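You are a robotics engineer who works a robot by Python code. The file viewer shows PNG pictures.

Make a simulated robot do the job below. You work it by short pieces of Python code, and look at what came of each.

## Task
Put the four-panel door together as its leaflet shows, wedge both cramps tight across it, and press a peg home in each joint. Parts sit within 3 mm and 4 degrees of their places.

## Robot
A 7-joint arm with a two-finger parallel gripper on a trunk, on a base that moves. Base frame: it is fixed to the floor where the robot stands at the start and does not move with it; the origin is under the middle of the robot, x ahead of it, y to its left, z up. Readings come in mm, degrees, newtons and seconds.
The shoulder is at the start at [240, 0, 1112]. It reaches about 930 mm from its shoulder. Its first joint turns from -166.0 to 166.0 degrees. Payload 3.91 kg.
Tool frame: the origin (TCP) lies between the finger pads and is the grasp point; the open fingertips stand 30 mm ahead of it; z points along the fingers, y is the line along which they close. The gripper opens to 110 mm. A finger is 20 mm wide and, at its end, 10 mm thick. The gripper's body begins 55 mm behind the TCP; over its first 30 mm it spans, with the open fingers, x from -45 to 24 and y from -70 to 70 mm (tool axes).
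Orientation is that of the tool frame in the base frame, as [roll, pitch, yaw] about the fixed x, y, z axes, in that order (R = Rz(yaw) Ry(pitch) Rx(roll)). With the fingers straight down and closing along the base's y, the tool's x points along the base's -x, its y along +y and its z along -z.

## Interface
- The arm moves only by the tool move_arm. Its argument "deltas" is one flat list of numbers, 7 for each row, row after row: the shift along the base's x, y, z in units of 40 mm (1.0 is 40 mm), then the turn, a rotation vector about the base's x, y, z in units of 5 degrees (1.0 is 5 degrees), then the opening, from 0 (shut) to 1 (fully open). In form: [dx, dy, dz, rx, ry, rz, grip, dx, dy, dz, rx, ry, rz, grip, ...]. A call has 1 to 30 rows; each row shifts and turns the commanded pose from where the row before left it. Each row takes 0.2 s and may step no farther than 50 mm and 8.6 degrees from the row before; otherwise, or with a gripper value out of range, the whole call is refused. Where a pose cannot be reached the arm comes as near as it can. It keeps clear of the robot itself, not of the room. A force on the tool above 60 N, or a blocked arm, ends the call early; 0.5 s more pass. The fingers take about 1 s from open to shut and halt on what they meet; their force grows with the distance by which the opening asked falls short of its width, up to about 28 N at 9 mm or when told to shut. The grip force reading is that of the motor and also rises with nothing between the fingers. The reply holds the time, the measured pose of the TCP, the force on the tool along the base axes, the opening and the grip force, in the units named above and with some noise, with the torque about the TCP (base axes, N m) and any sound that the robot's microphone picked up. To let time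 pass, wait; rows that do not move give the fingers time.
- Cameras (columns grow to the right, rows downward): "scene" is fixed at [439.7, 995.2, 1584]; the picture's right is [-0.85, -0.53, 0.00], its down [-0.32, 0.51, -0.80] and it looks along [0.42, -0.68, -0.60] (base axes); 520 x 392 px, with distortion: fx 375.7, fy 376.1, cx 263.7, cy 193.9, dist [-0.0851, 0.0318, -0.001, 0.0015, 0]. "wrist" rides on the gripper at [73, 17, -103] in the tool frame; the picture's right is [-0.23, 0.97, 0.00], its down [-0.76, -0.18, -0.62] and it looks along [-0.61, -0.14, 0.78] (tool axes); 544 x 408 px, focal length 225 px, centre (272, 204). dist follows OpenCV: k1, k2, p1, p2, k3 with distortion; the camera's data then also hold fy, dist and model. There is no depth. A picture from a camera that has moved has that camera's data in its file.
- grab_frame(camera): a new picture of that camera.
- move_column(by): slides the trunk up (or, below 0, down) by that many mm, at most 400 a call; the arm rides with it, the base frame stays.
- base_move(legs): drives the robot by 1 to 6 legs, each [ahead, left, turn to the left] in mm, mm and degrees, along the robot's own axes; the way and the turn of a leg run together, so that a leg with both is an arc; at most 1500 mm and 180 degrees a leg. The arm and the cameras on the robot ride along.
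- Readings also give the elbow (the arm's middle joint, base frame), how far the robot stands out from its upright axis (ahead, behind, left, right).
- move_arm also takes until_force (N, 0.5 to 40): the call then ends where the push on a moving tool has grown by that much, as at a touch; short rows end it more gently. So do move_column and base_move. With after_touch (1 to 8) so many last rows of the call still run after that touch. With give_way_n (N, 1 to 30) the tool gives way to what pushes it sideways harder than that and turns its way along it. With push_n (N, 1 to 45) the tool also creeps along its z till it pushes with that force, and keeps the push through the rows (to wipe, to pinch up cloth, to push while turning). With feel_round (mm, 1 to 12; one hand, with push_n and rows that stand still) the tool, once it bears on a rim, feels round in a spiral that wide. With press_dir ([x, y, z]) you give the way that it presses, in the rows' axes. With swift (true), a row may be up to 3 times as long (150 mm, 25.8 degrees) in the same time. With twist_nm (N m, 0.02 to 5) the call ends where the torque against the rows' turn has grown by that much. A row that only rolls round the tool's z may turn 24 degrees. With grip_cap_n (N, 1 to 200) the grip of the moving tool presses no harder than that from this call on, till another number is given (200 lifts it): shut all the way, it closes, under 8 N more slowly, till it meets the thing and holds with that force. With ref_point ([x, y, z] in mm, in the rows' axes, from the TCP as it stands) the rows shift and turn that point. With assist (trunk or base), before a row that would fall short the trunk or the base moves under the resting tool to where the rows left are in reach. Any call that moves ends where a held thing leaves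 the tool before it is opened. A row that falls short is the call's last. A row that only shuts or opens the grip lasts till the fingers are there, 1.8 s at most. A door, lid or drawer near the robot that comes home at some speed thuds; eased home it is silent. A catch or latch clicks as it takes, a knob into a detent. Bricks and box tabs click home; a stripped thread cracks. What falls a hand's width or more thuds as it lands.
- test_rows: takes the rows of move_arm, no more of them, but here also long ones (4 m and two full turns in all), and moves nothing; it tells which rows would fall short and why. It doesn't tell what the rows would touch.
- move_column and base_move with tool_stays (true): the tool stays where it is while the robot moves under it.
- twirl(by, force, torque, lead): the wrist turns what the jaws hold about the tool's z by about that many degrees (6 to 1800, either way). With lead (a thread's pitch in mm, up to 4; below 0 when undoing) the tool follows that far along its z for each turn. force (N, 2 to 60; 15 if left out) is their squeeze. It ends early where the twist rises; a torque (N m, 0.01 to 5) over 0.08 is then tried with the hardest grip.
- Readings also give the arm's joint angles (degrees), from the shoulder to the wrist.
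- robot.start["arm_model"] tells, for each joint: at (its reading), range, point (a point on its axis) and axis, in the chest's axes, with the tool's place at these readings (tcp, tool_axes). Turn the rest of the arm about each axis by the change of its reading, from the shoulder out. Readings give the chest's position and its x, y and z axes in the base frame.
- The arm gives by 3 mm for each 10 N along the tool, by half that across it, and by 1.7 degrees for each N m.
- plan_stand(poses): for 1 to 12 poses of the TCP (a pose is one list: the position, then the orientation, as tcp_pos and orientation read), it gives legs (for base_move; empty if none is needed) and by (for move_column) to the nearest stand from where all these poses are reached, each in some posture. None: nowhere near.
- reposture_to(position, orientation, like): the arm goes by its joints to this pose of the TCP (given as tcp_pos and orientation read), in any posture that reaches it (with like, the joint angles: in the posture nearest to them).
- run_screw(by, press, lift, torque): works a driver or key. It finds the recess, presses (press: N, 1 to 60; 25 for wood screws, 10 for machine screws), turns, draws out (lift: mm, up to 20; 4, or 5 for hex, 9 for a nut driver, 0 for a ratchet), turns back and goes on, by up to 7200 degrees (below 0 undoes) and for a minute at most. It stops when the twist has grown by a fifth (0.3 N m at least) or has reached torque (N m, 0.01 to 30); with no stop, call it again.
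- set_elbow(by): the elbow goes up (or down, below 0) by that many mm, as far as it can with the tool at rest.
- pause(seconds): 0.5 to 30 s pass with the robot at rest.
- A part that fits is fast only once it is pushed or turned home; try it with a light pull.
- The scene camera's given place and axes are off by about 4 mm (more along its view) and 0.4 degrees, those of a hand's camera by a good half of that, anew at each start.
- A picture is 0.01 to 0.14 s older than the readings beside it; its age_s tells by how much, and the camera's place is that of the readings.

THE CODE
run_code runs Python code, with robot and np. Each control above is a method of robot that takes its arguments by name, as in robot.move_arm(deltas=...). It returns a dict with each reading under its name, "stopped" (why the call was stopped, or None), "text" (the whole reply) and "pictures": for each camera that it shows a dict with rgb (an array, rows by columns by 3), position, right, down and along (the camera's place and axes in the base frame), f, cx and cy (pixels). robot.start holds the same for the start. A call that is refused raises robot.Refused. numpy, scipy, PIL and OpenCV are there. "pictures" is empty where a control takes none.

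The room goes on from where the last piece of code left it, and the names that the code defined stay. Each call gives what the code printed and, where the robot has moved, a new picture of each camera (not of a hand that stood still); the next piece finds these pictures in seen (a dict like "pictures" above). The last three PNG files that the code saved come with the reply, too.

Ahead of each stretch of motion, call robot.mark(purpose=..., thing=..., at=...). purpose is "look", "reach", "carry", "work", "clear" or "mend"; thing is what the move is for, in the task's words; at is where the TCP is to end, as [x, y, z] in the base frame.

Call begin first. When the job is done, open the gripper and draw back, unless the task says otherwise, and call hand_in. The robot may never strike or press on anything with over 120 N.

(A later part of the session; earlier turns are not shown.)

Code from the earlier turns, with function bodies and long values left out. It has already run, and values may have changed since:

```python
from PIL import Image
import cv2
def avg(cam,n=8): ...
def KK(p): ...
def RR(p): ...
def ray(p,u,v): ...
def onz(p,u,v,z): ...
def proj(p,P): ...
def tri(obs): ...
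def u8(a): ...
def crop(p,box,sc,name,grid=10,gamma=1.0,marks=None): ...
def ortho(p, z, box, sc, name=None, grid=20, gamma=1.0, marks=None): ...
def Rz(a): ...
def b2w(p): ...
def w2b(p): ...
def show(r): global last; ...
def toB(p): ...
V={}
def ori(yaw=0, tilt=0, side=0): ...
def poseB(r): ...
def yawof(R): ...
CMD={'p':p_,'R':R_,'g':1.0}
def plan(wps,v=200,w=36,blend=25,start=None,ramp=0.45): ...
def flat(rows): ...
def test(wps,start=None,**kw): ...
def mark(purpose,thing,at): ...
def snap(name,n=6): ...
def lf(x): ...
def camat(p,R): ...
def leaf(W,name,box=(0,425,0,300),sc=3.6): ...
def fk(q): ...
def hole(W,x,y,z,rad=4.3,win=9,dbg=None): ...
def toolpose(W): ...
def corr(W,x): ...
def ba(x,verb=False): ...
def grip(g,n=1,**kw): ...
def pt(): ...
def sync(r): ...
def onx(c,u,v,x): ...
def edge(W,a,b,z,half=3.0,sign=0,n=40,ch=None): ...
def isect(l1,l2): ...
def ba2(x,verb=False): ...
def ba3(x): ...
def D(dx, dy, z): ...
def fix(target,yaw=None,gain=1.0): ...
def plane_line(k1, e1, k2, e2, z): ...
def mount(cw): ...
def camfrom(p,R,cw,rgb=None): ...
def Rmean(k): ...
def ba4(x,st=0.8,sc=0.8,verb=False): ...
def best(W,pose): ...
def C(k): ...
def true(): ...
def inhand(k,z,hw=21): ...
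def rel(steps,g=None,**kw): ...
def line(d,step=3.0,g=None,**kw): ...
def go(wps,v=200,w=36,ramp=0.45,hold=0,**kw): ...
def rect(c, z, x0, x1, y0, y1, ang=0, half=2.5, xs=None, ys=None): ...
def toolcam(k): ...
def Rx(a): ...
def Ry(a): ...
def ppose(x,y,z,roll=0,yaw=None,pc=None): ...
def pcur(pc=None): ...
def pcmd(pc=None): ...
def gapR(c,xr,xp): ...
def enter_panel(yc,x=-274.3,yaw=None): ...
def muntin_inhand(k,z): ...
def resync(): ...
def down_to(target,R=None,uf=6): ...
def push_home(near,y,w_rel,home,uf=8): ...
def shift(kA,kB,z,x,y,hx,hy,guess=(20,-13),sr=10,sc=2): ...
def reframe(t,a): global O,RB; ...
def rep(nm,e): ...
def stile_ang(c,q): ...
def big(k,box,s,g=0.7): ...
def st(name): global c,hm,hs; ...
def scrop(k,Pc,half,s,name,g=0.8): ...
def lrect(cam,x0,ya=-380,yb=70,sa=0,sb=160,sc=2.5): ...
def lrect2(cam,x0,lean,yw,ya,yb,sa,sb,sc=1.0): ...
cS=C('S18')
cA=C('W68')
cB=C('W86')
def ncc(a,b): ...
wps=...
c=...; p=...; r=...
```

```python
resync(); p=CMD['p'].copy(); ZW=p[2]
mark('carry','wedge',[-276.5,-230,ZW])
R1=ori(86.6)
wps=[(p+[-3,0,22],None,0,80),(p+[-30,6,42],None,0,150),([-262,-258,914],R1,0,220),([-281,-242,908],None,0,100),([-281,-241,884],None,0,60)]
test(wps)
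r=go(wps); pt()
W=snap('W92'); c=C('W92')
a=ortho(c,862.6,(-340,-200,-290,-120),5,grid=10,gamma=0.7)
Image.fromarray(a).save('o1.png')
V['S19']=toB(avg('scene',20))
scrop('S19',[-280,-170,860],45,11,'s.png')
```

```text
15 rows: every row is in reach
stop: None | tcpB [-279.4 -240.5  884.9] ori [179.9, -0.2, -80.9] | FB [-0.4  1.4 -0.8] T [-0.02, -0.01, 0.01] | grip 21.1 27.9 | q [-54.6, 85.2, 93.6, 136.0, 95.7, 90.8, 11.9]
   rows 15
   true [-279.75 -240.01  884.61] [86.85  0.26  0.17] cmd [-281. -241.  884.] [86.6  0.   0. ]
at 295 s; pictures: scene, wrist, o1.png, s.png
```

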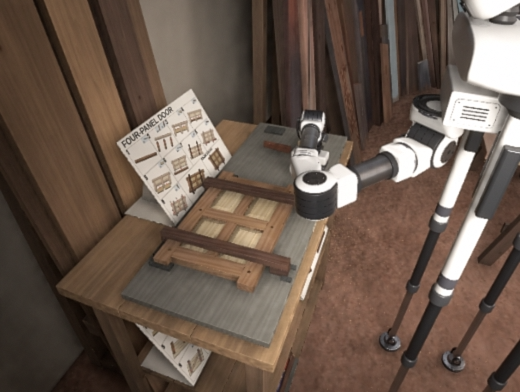

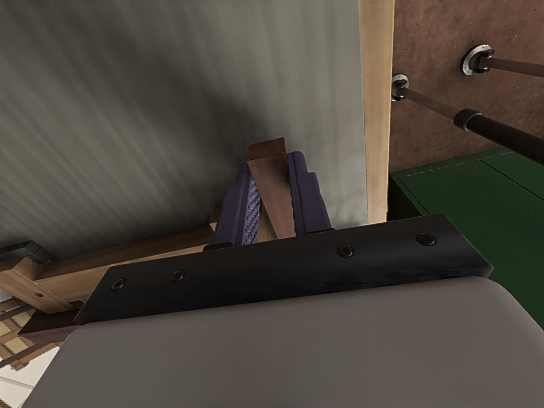

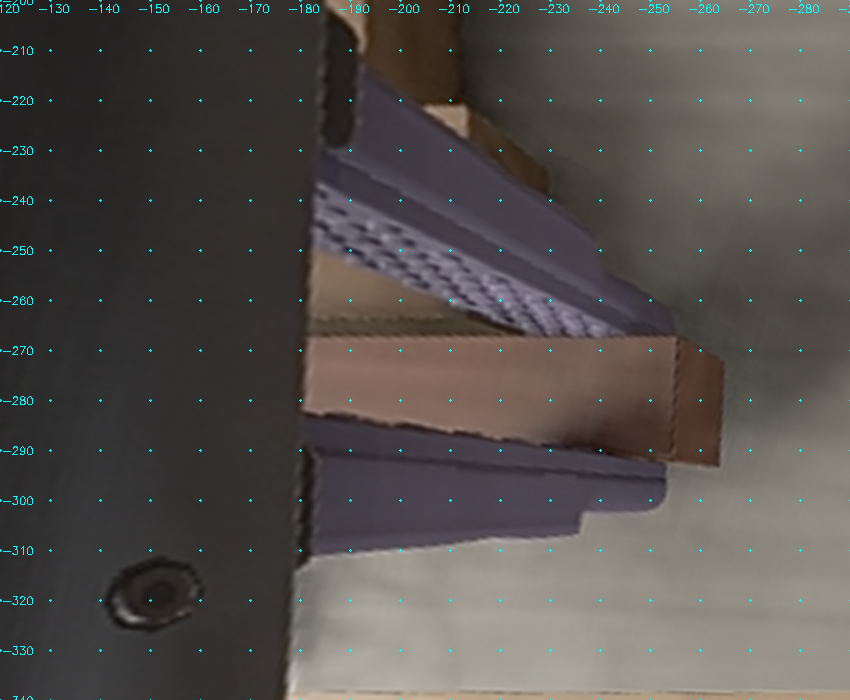

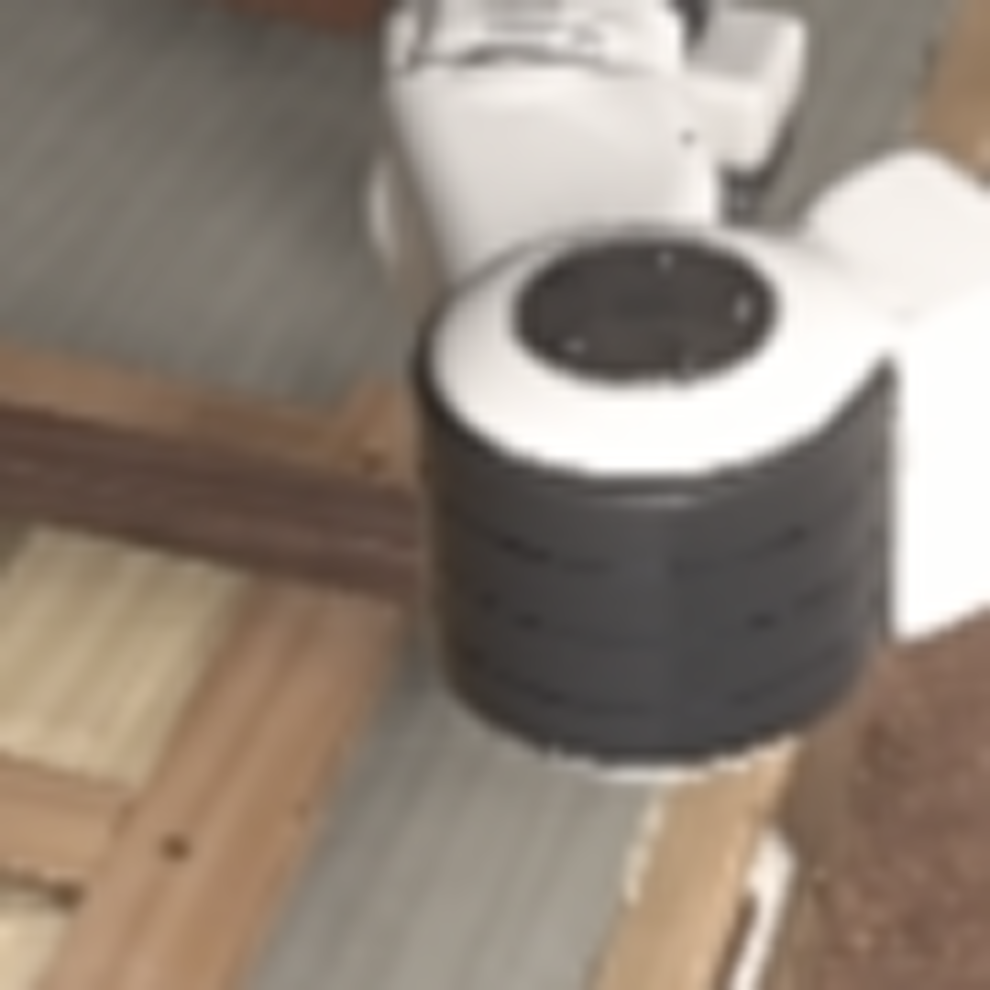

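```python
resync(); p=CMD['p'].copy()
r=go([([p[0]+4.6,p[1]+1,ZW+0.8],ori(86.7),None,25),([p[0]+5.2,p[1]+13,ZW+0.6],None,None,25)],ramp=0.2,until_force=5); pt()
W=snap('W93'); c=C('W93')
ortho(c,861.5,(-320,-200,-270,-160),7,'o1.png',grid=10,gamma=0.7)
```

```text
stop: None | tcpB [-275.  -228.2  874.8] ori [-179.9, -0.1, -81.1] | FB [-2.2 -1.2 -0.4] T [-0.03, 0.02, 0.2] | grip 21.1 28.4 | q [-56.6, 85.1, 95.2, 135.5, 97.3, 89.7, 14.5]
   rows 6
   true [-275.69 -227.93  874.35] [86.67  0.14 -0.08] cmd [-274.55 -227.01  874.37] [86.7  0.   0. ]
at 297 s; pictures: scene, wrist, o1.png
```

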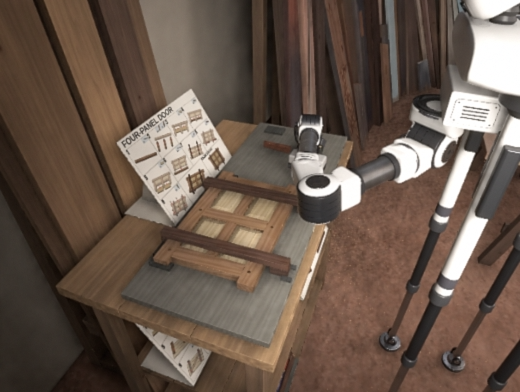

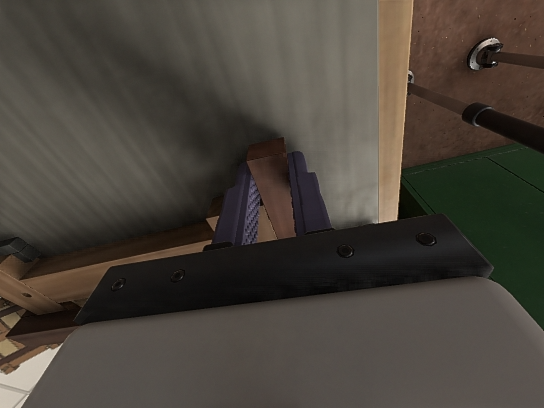

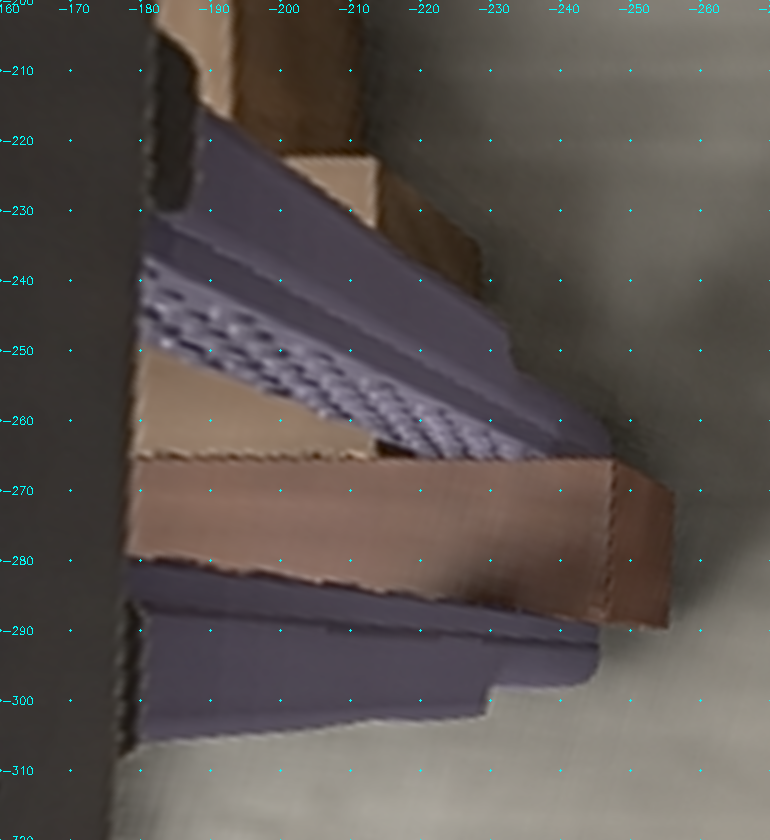

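```python
g=29.5/110.2
mark('work','wedge',[-279.5,-200,873])
V['S20']=toB(avg('scene',30))
r=grip(g); resync(); p=CMD['p'].copy()
r=go([([p[0]-1.8,p[1]-34,874],None,g,60),([-279.3,p[1]-36,873.5],ori(87.0),0.02,30)],ramp=0.2,hold=2); p,_=pt()
W=snap('W94'); c=C('W94')
ortho(c,861.5,(-320,-200,-290,-180),7,'o1.png',grid=10,gamma=0.7)
```

```text
stop: None | tcpB [-274.2 -227.1  875. ] ori [-179.9, -0.1, -81.0] | FB [-0.2  0.5 -0.2] T [-0.02, 0.03, 0.01] | grip 28.8 0.0 | q [-56.6, 85.1, 95.2, 135.4, 97.3, 89.7, 14.6]
stop: None | tcpB [-279.9 -263.2  874.4] ori [-179.9, 0.0, -81.0] | FB [-0.3 -0.1 -0.8] T [0.01, 0.01, -0.02] | grip 2.4 0.0 | q [-50.3, 85.6, 93.7, 135.1, 95.9, 90.5, 8.7]
   rows 7
   true [-280.26 -263.35  874.11] [86.71 -0.03 -0.12] cmd [-279.3  -263.22  873.5 ] [87.  0.  0.]
at 299 s; pictures: scene, wrist, o1.png
```

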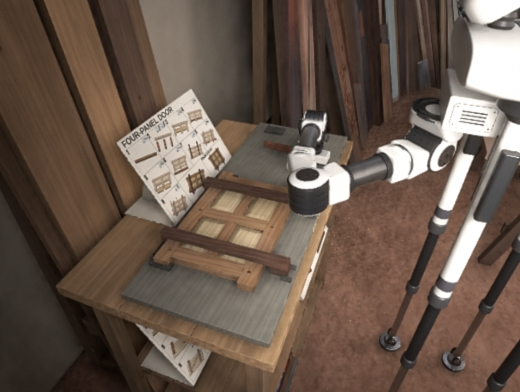

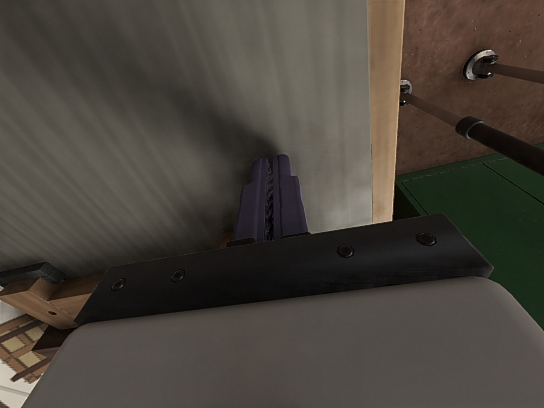

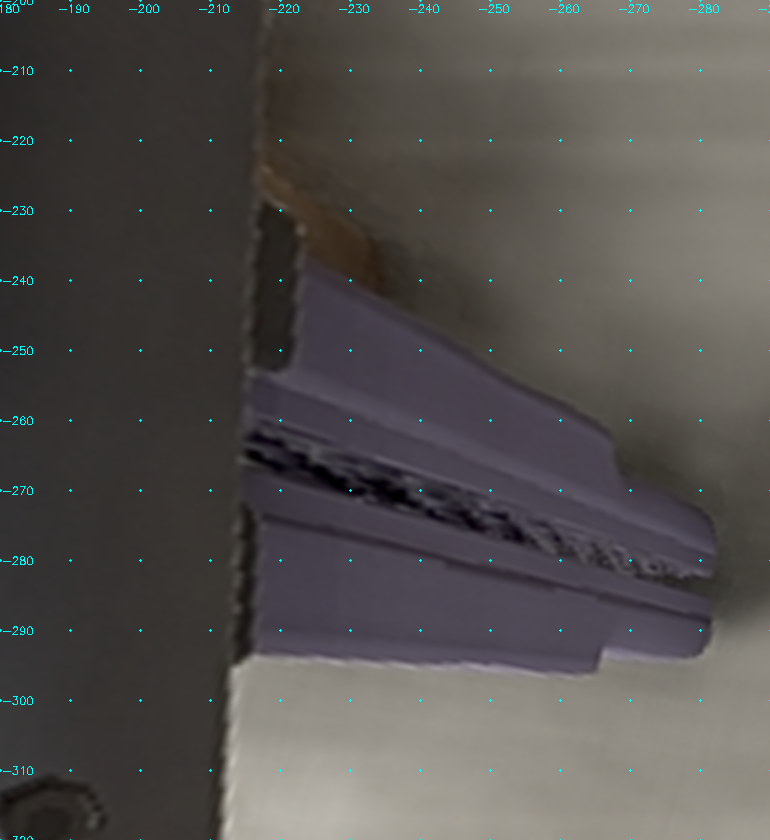

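```python
r=rel([(0.05,4.9,0)]*18,until_force=12); p,_=pt(); print('thick end at',p[1]+10)
W=snap('W95'); c=C('W95')
V['S21']=toB(avg('scene',30))
Image.fromarray(u8(V['S21']['rgb'])[110:320,140:380]).resize((1200,1050),Image.LANCZOS).save('s.png')
```

```text
stop: stopped in row 18: the force on the tool changed by as much as was asked; the commanded pose now lies on the row's line, as far along as the tool got | tcpB [-279.  -181.4  873.5] ori [-179.9, -0.7, -81.3] | FB [ 0.4 -3.4 -1. ] T [-0.03, 0.02, -0.01] | grip 2.4 0.0 | q [-66.0, 87.0, 94.6, 137.7, 95.3, 88.5, 22.1]
   true [-279.7  -180.88  873.64] [86.37  0.73 -0.11] cmd [-278.46 -180.9   873.5 ] [87.  0.  0.]
thick end at -170.88466592818222
at 304 s; pictures: scene, wrist, s.png
```

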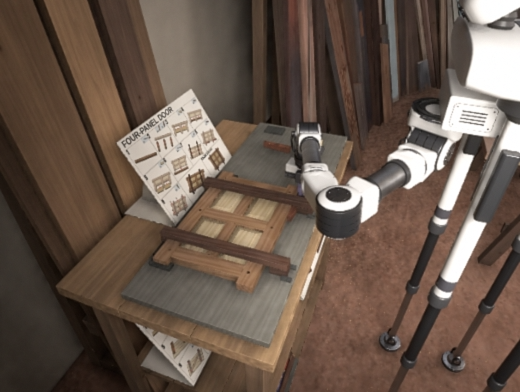

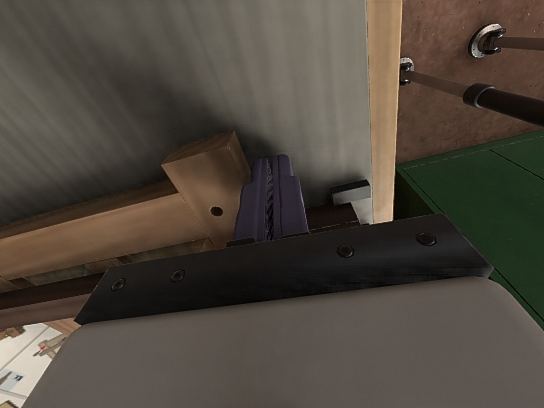

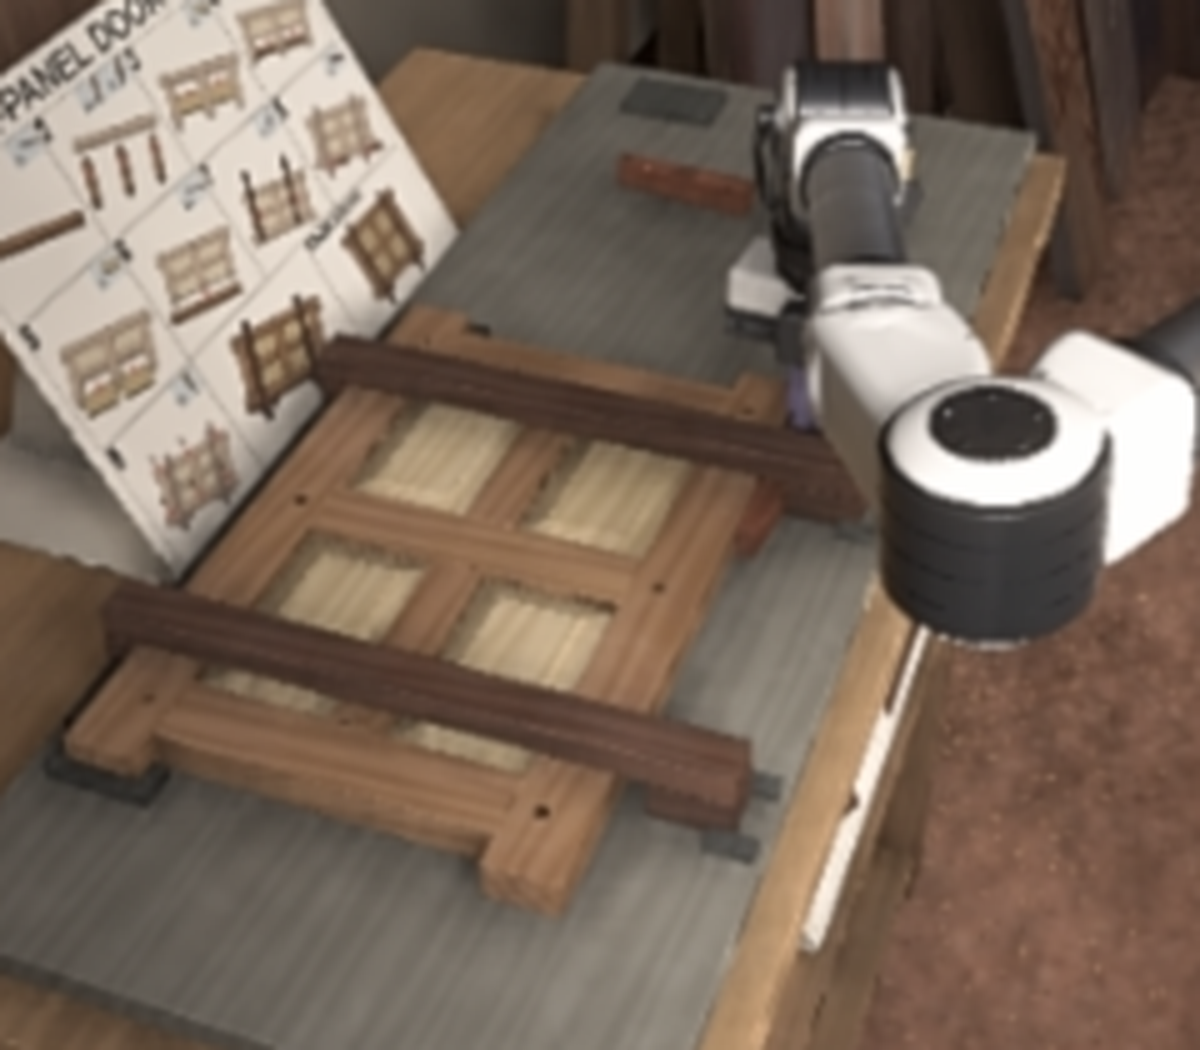

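```python
def shifts(a,b):
    for nm,z,x,y,hx,hy in [('near stile L end',850,-243,228,28,18),('near L hole',862.6,-238,184,12,12),('far stile L end',850,-5,228,26,14),('mid hole near',862.6,-238,4,12,12),('L guide',846,-329,162,18,14),('board corner',838,-335,335,22,22),('L cramp near',870,-300,140,35,35)]:
        s,m=shift(a,b,z,x,y,hx,hy,guess=(0,0),sr=6,sc=3); print('  ',nm,s.round(2),round(m,3))
shifts('S20','S21')
ortho(c,862.6,(-350,-180,-250,-110),6,'o1.png',grid=10,gamma=0.6)
print(hole(c,-239,-174,862.6)[0])
```

```text
near stile L end [0.62 2.55] 0.954
   near L hole [0.53 2.25] 0.983
   far stile L end [0.36 0.01] 0.99
   mid hole near [0.03 1.88] 0.984
   L guide [ 0.08 -0.05] 0.998
   board corner [ 0.02 -0.  ] 0.999
   L cramp near [ 0.51 -0.01] 0.991
[-237.83378815 -172.03020284  862.6       ]
at 304 s; pictures: o1.png
```

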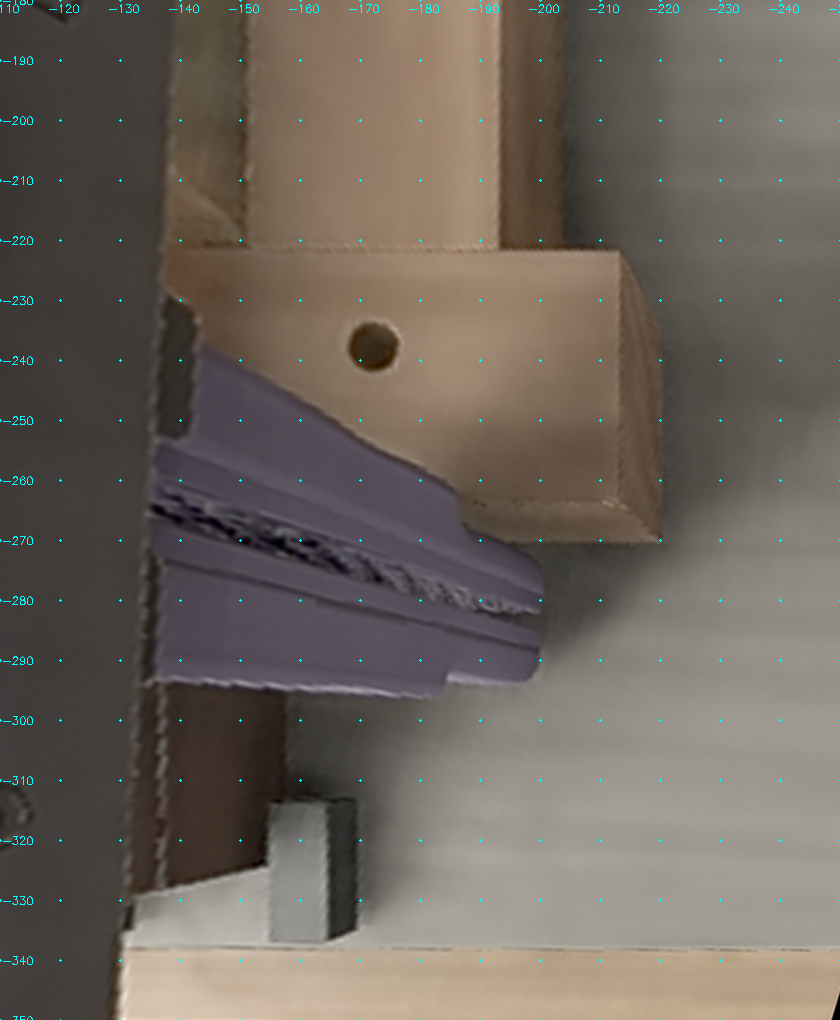

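```python
def ang_x(e): a,b,m=e; return np.degrees(np.arctan2(-(b[1]-a[1]),-(b[0]-a[0])))   # edge along x (a far, b near): CCW angle
def ang_y(e): a,b,m=e; return -np.degrees(np.arctan2(b[0]-a[0],b[1]-a[1]))          # edge along y (a right, b left): CCW angle
def sq(cc,rails,stiles):
    for a,b in rails:
        e=edge(cc,a,b,862.6,half=2.5); print('  rail',e[0].round(1),e[1].round(1),round(ang_x(e),2),round(e[2],2))
    for a,b in stiles:
        e=edge(cc,a,b,862.6,half=2.5); print('  stile',e[0].round(1),e[1].round(1),round(ang_y(e),2),round(e[2],2))
ortho(c,862.6,(-280,40,-250,-90),3.4,'o1.png',grid=20,gamma=0.6)
print('W95'); sq(c,[((-50,-194),(-215,-193)),((-145,-151.5),(-215,-151))],[((-221.7,-211),(-221.4,-142))])
print('W88'); sq(C('W88'),[((-85,-194.5),(-195,-194.5)),((-60,-15),(-215,-15)),((-60,27),(-215,27))],[((-221.3,-60),(-221.3,35))])
print('W82'); sq(C('W82'),[((-110,-16.3),(-215,-16.3)),((-110,25.5),(-215,25.5))],[((-222,-55),(-222,45))])
```

```text
W95
  rail [ -50.  -193.9] [-215.  -193.1] -0.29 0.04
  rail [-145.  -151.6] [-215.  -151.1] -0.39 0.05
  stile [-221.8 -211. ] [-221.2 -142. ] -0.47 0.15
W88
  rail [ -85.  -194.5] [-195.  -194.3] -0.08 0.1
  rail [-60.  -14.9] [-215.   -14.5] -0.17 0.06
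  rail [-60.   26.8] [-215.    27.3] -0.18 0.03
  stile [-221.1  -60. ] [-222.3   35. ] 0.71 0.55
W82
  rail [-110.   -15.8] [-215.   -16.1] 0.15 0.08
  rail [-110.    25.7] [-215.    25.8] -0.06 0.03
  stile [-222.3  -55. ] [-221.8   45. ] -0.27 0.08
at 304 s; pictures: o1.png
```

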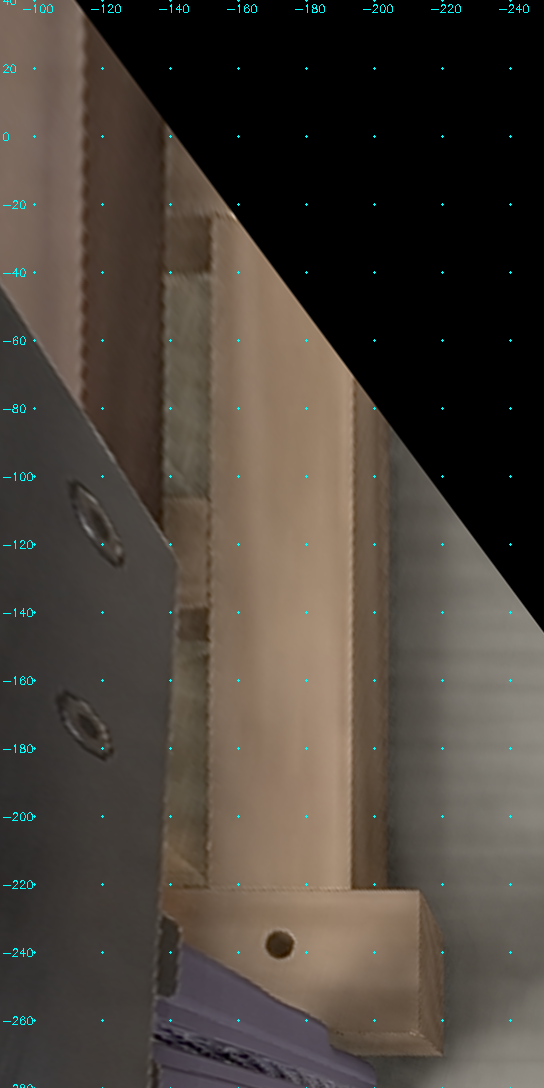

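```python
def lrect3(cam,x0,ya,yb,sa,sb,sc):
    Wd=int((yb-ya)*sc);H=int((sb-sa)*sc)
    Y,S=np.meshgrid(yb-np.arange(Wd)/sc,sb-np.arange(H)/sc); a=np.radians(29.4)
    P=np.stack([x0+S.ravel()*np.sin(a),Y.ravel(),822+S.ravel()*np.cos(a)],1)
    uv=proj(cam,P).astype(np.float32)
    return u8(cv2.remap(cam['rgb'].astype(np.float32),uv[:,0].reshape(H,Wd),uv[:,1].reshape(H,Wd),cv2.INTER_CUBIC))
a=lrect3(C('W3'),60,-350,-210,0,100,7); b=lrect3(C('W2'),60,-350,-210,0,100,7)
Image.fromarray(a).save('o1.png'); Image.fromarray(b).save('o2.png')
ortho(C('S21'),860.5,(-330,-220,-130,20),7,'o3.png',grid=10,gamma=0.7)
```

```text
at 304 s; pictures: o1.png, o2.png, o3.png
```

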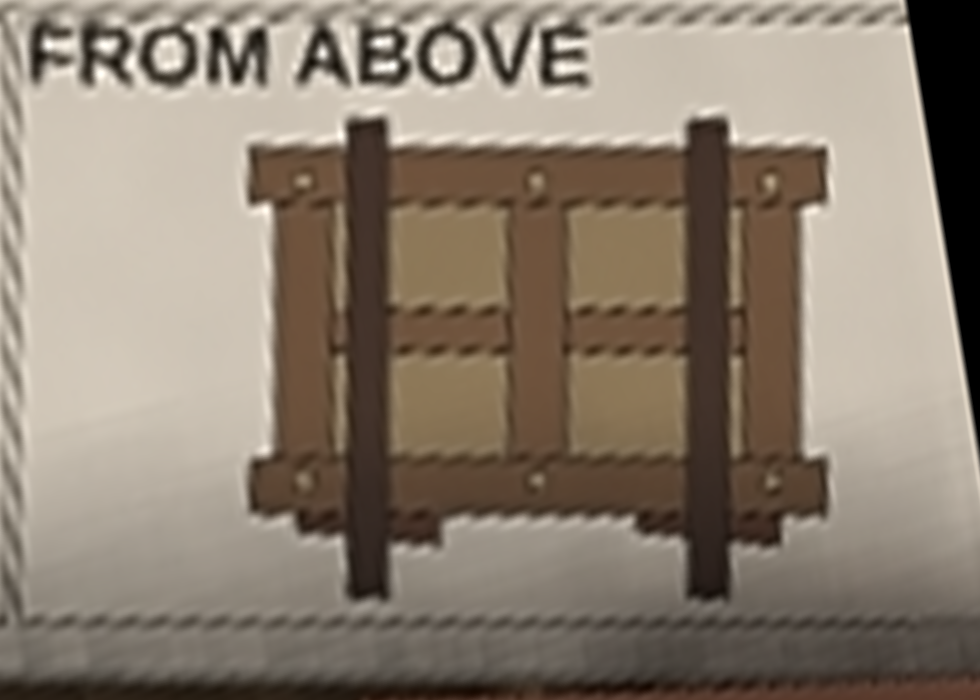

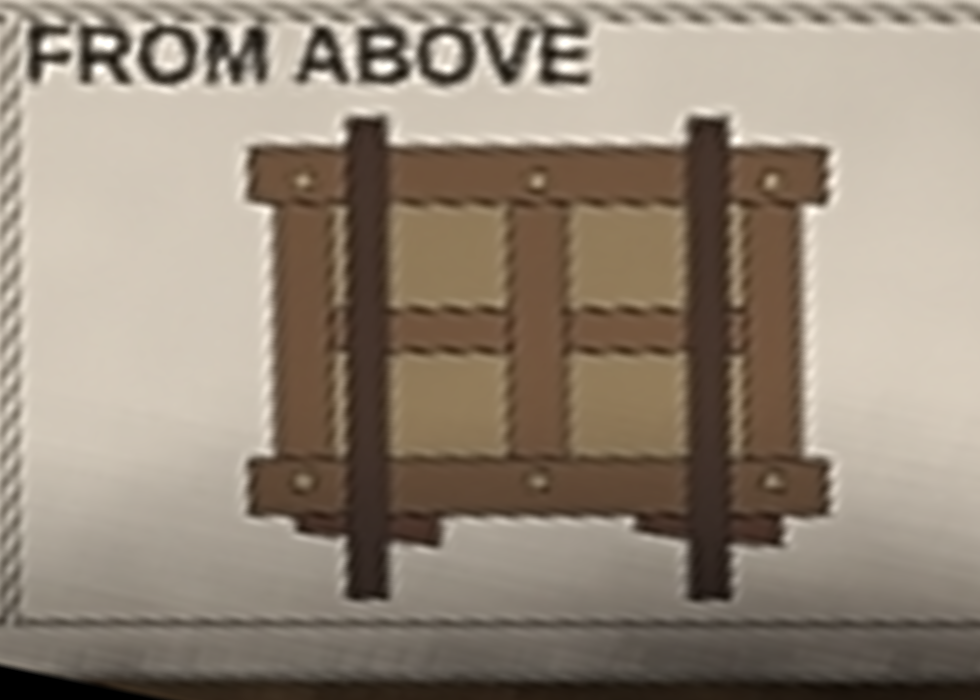

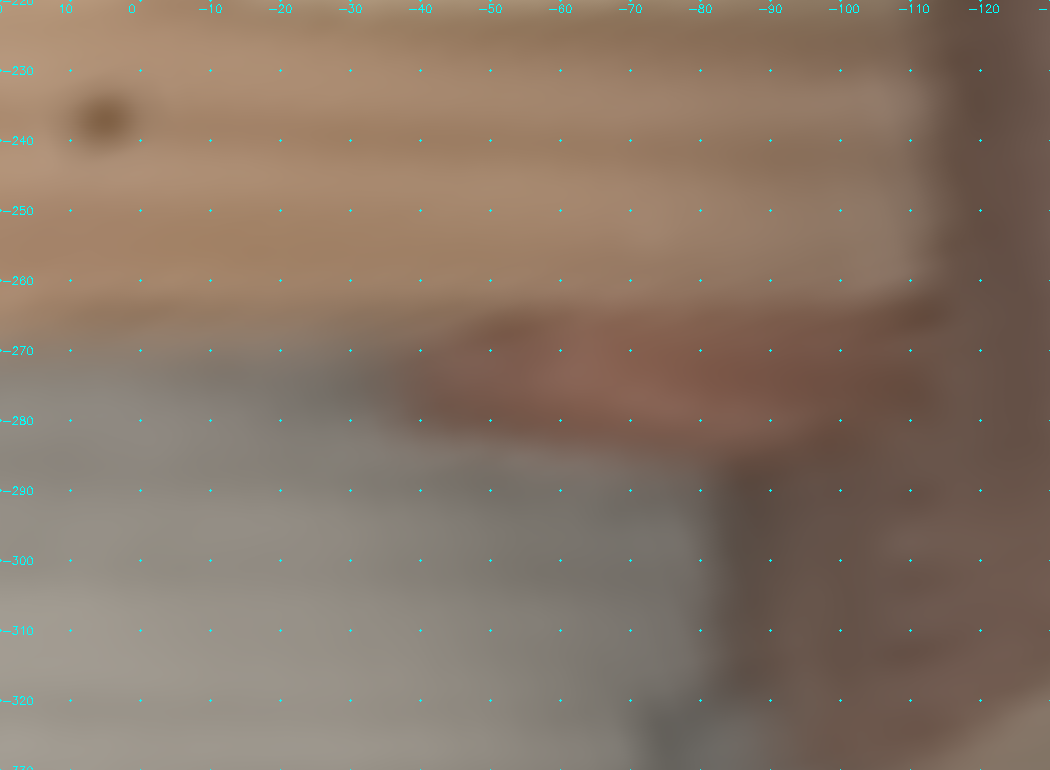

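```python
r=rel([(0,1.0,0)]*8,until_force=22); p,_=pt(); print('thick end at',p[1]+10)
W=snap('W96'); c=C('W96')
V['S22']=toB(avg('scene',30)); shifts('S21','S22')
sq(c,[((-70,-194),(-215,-193)),((-145,-151.5),(-215,-151))],[((-221.7,-211),(-221.4,-145))]); print(hole(c,-238,-172,862.6)[0])
print('wedge tip shift',shift('S21','S22',850,-273,-62,12,22,guess=(0,2),sr=7,sc=3))
```

```text
stop: None | tcpB [-280.2 -179.1  873.1] ori [-180.0, -0.8, -81.3] | FB [  0.6 -20.3   2.7] T [-0.29, -0.01, -0.02] | grip 2.4 0.0 | q [-66.6, 87.1, 94.7, 137.7, 95.2, 88.1, 22.6]
   true [-280.72 -179.12  873.25] [86.46  0.82 -0.06] cmd [-278.46 -172.9   873.5 ] [87.  0.  0.]
thick end at -169.123416865094
   near stile L end [0.11 0.41] 0.992
   near L hole [-0.43  0.74] 0.993
   far stile L end [0.07 0.14] 0.999
   mid hole near [-0.02  0.48] 0.993
   L guide [0.03 0.04] 0.999
   board corner [-0.04  0.03] 0.999
   L cramp near [0.01 0.05] 0.999
  rail [ -70.  -193.5] [-215.  -192.6] -0.36 0.06
  rail [-145.  -151.3] [-215.  -150.7] -0.42 0.05
  stile [-223.2 -211. ] [-222.5 -145. ] -0.62 0.12
[-239.21894496 -171.5048924   862.6       ]
wedge tip shift (array([-0.16097769,  0.42368899]), 0.9844663739204407)
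at 306 s; pictures: scene, wrist
```

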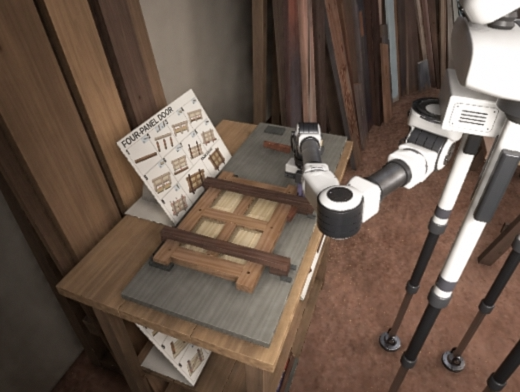

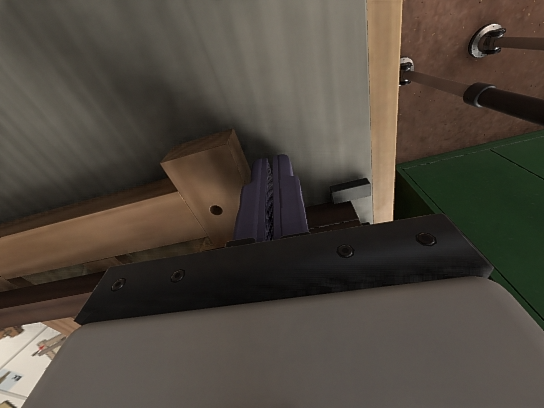

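```python
r=rel([(0,1.0,0)]*4+[(0,0,0)]*2,until_force=18); p,_=pt(); print('thick end at',p[1]+10)
W=snap('W97'); c=C('W97')
V['S23']=toB(avg('scene',30)); shifts('S21','S23')
sq(c,[((-70,-194),(-215,-193)),((-145,-151.5),(-215,-151))],[((-222.7,-211),(-222.4,-145))]); print(hole(c,-238,-172,862.6)[0])
print('wedge tip shift',shift('S21','S23',850,-273,-62,12,22,guess=(0,2),sr=7,sc=3))
```

```text
stop: None | tcpB [-281.  -175.9  873.7] ori [-179.8, -1.2, -81.5] | FB [  0.6 -24.9  -0.7] T [-0.39, -0.02, -0.01] | grip 2.4 0.0 | q [-67.2, 87.1, 94.6, 137.7, 94.9, 87.9, 23.3]
   true [-280.51 -176.19  874.57] [86.3   1.22 -0.1 ] cmd [-278.46 -168.9   873.5 ] [87.  0.  0.]
thick end at -166.1924538785817
   near stile L end [0.06 1.15] 0.979
   near L hole [-0.65  1.12] 0.981
   far stile L end [0.22 0.08] 0.996
   mid hole near [-0.13  0.72] 0.972
   L guide [0.04 0.1 ] 0.998
   board corner [-0.02  0.04] 0.999
   L cramp near [0.05 0.01] 0.998
  rail [ -70.  -191.9] [-215.  -190.5] -0.55 0.03
  rail [-145. -149.] [-215.  -148.5] -0.41 0.0
  stile [-222.3 -211. ] [-221.9 -145. ] -0.35 0.21
[-238.47464871 -169.104283    862.6       ]
wedge tip shift (array([-0.19060129,  0.63300028]), 0.9478933215141296)
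at 307 s; pictures: scene, wrist
```

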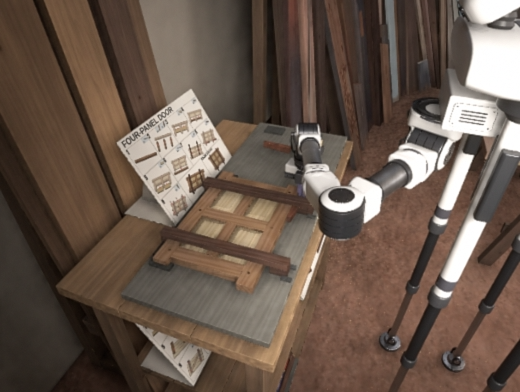

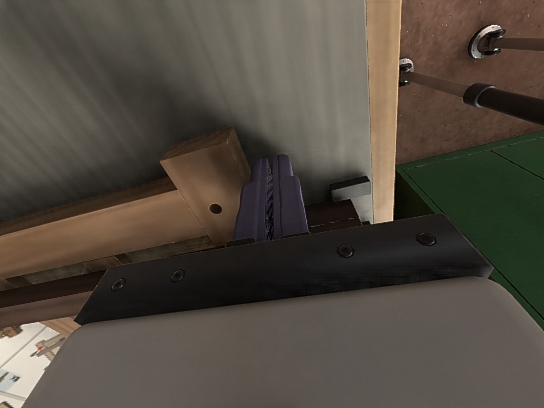

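```python
mark('clear','wedge',[-282,-195,915])
resync(); p=CMD['p'].copy(); CMD['R']=ori(87.0); CMD['p']=np.array([-278.46,-168.9,873.5])
mark('reach','wedge',[-138.6,-455.7,874])
wps=[([-280,-196,876],None,None,60),([-278,-215,925],None,0.1,130),([-160,-430,945],ori(3),0.31,200),([-138.6,-455.7,935],ori(-5.3),0.31,90),([-138.6,-455.7,904],None,None,70)]
test(wps+[([-138.6,-455.7,874],None,None)],w=40)
r=go(wps,w=40); pt()
W=snap('W98'); c=C('W98')
ortho(c,860.5,(-230,-30,-520,-400),5.5,'o1.png',grid=10,gamma=0.7)
V['S24']=toB(avg('scene',30)); shifts('S20','S24')
print('wedge tip shift',shift('S21','S24',850,-273,-62,12,22,guess=(0,2),sr=7,sc=3))
```

```text
22 rows: every row is in reach
stop: None | tcpB [-139.1 -453.1  903.9] ori [-179.7, 0.1, -173.4] | FB [-0.2 -0.3  0.1] T [-0.01, 0.0, 0.01] | grip 34.3 0.1 | q [-14.0, 90.2, 89.1, 92.7, 89.7, 90.6, 107.3]
   rows 22
   true [-139.98 -454.23  903.7 ] [-5.7   0.01 -0.23] cmd [-138.6 -455.7  904. ] [-5.3  0.   0. ]
   near stile L end [0.58 2.18] 0.956
   near L hole [0.37 2.06] 0.98
   far stile L end [0.24 0.12] 0.99
   mid hole near [0.38 2.05] 0.983
   L guide [ 0.05 -0.02] 0.996
   board corner [0.02 0.04] 0.997
   L cramp near [0.59 0.11] 0.992
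wedge tip shift (array([0.01417054, 2.04582908]), 0.9475569128990173)
at 312 s; pictures: scene, wrist, o1.png
```

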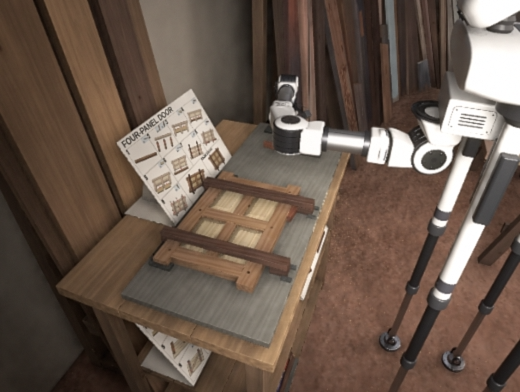

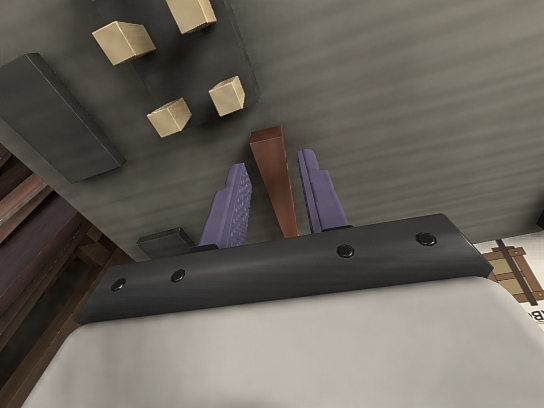

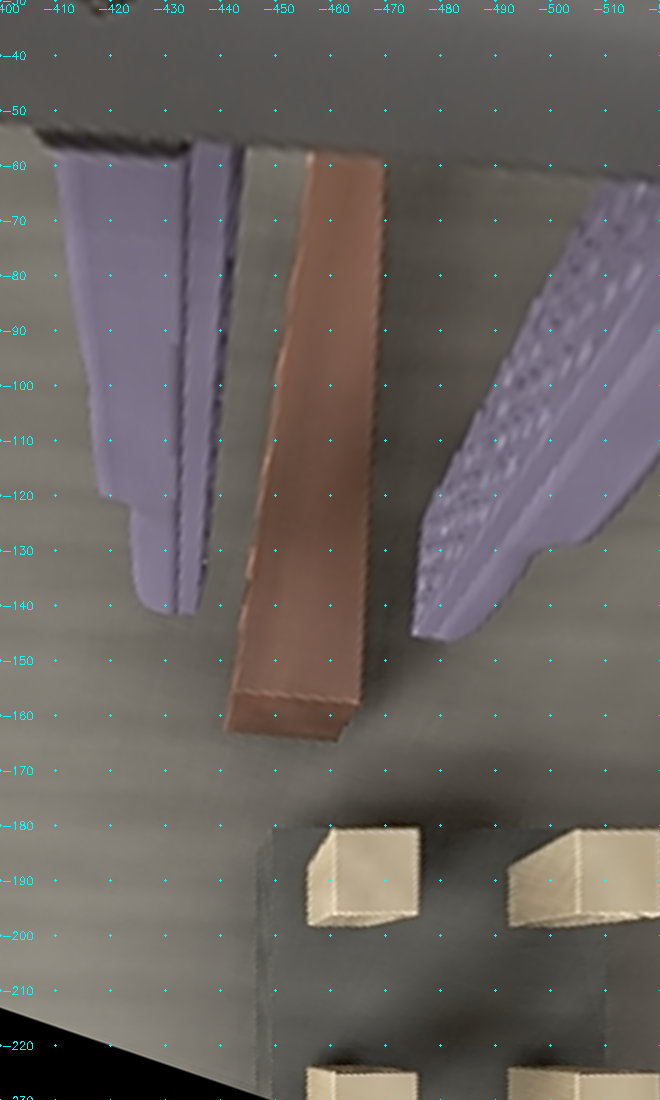

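```python
r=down_to([-139.0,-455.3,873.5],ori(-5.4),uf=5); pt()
if not r['stopped']:
    r=grip(0.0); p,R=pt()
    W=snap('W99'); c=C('W99')
    ortho(c,860.5,(-190,-70,-500,-410),8,'o1.png',grid=10,gamma=0.7)
    e=edge(c,(-156,-444),(-157.5,-463),860.5,half=3); e2=edge(c,(-152,-465.5),(-128,-466.6),860.5,half=2.5); e3=edge(c,(-130,-466.5),(-95,-468),860.5,half=2.5)
    print(e,e3,ang_x((e3[1],e3[0],0)))
```

```text
d [  0.98  -1.07 -30.2 ]
stop: None | tcpB [-139.9 -456.3  873.8] ori [-179.7, 0.2, -172.9] | FB [ 0.2 -0.   0.1] T [-0.02, -0.03, -0.02] | grip 34.3 0.1 | q [-13.7, 88.1, 91.6, 92.2, 92.1, 88.3, 107.0]
   rows 8
   true [-139.17 -455.93  873.55] [-5.23 -0.17 -0.14] cmd [-139.  -455.3  873.5] [-5.4  0.   0. ]
stop: None | tcpB [-140.  -456.3  873.9] ori [-179.7, 0.2, -172.9] | FB [-0.1  0.6 -0.1] T [0.0, 0.01, 0.0] | grip 21.3 28.0 | q [-13.7, 88.1, 91.6, 92.2, 92.1, 88.3, 107.0]
   true [-139.19 -455.92  873.63] [-5.23 -0.16 -0.14] cmd [-139.  -455.3  873.5] [-5.4  0.   0. ]
(array([-156.27199592, -443.97852664]), array([-158.2101005 , -462.94393943]), 0.036302717894993425) (array([-130.04904638, -467.64441555]), array([ -95.0108306 , -468.25271398]), 0.23353370417621844) -0.9946120561264606
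at 315 s; pictures: scene, wrist, o1.png
```

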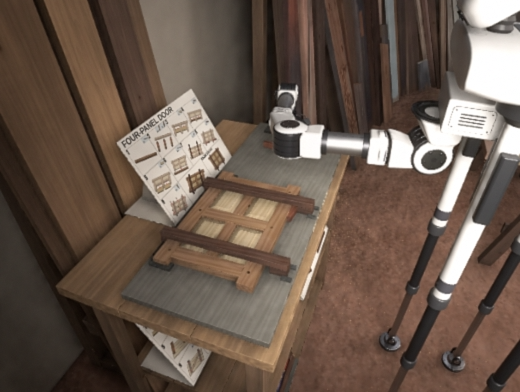

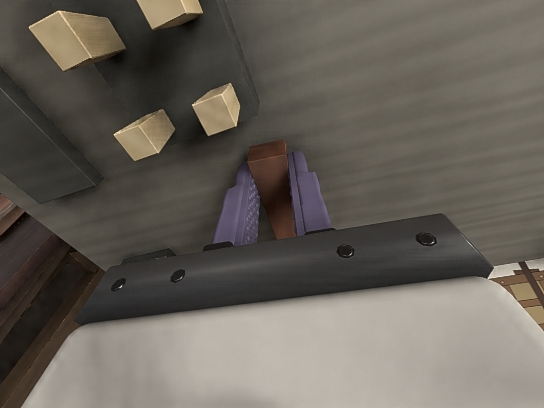

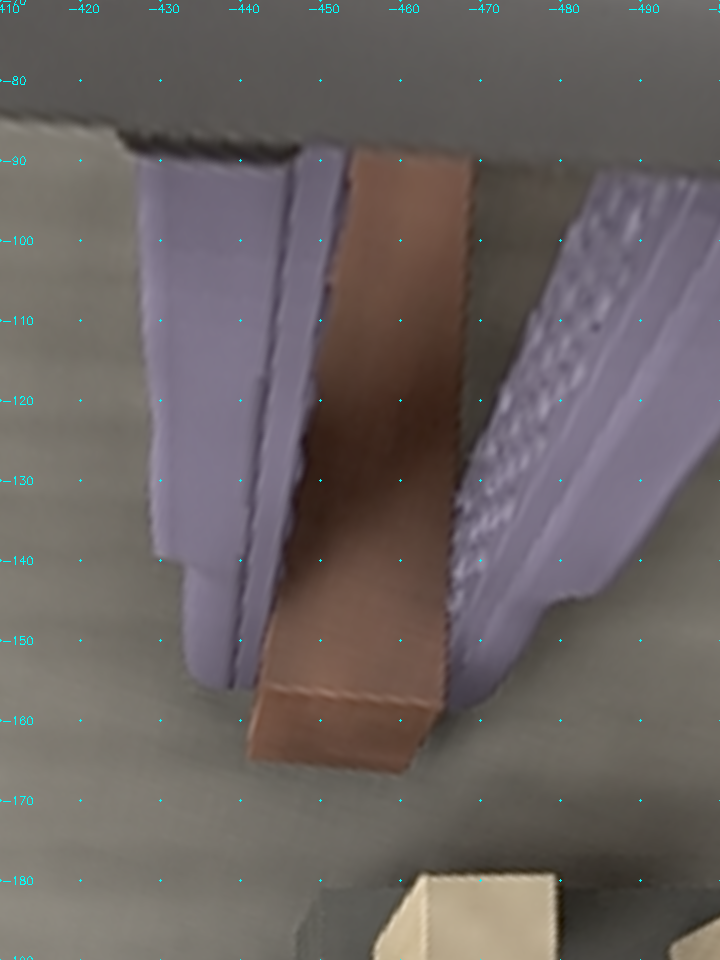

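```python
resync(); p=CMD['p'].copy(); ZW=p[2]
mark('carry','wedge',[-292,39.4,ZW])
R1=ori(77.35)
wps=[(p+[0,0,30],None,0,90),(p+[-10,25,62],None,0,150),([-285,-20,940],ori(75),0,230),([-298.5,22,922],R1,0,110),([-298.5,23,884],None,0,70)]
test(wps,w=40)
r=go(wps,w=40); pt()
W=snap('W100'); c=C('W100')
ortho(c,862.6,(-350,-200,-50,110),6,'o1.png',grid=10,gamma=0.7)
V['S25']=toB(avg('scene',20))
scrop('S25',[-280,90,860],45,11,'s.png')
```

```text
21 rows: every row is in reach
stop: None | tcpB [-297.4   23.9  883.1] ori [179.5, 0.0, -90.7] | FB [ 0.3 -0.3 -1.4] T [-0.03, 0.0, -0.01] | grip 21.3 28.0 | q [-96.5, 88.3, 90.9, 131.5, 91.7, 91.0, 68.2]
   rows 21
   true [-297.81   23.34  882.58] [77.07  0.    0.49] cmd [-298.5   23.   884. ] [77.35  0.    0.  ]
at 319 s; pictures: scene, wrist, o1.png, s.png
```

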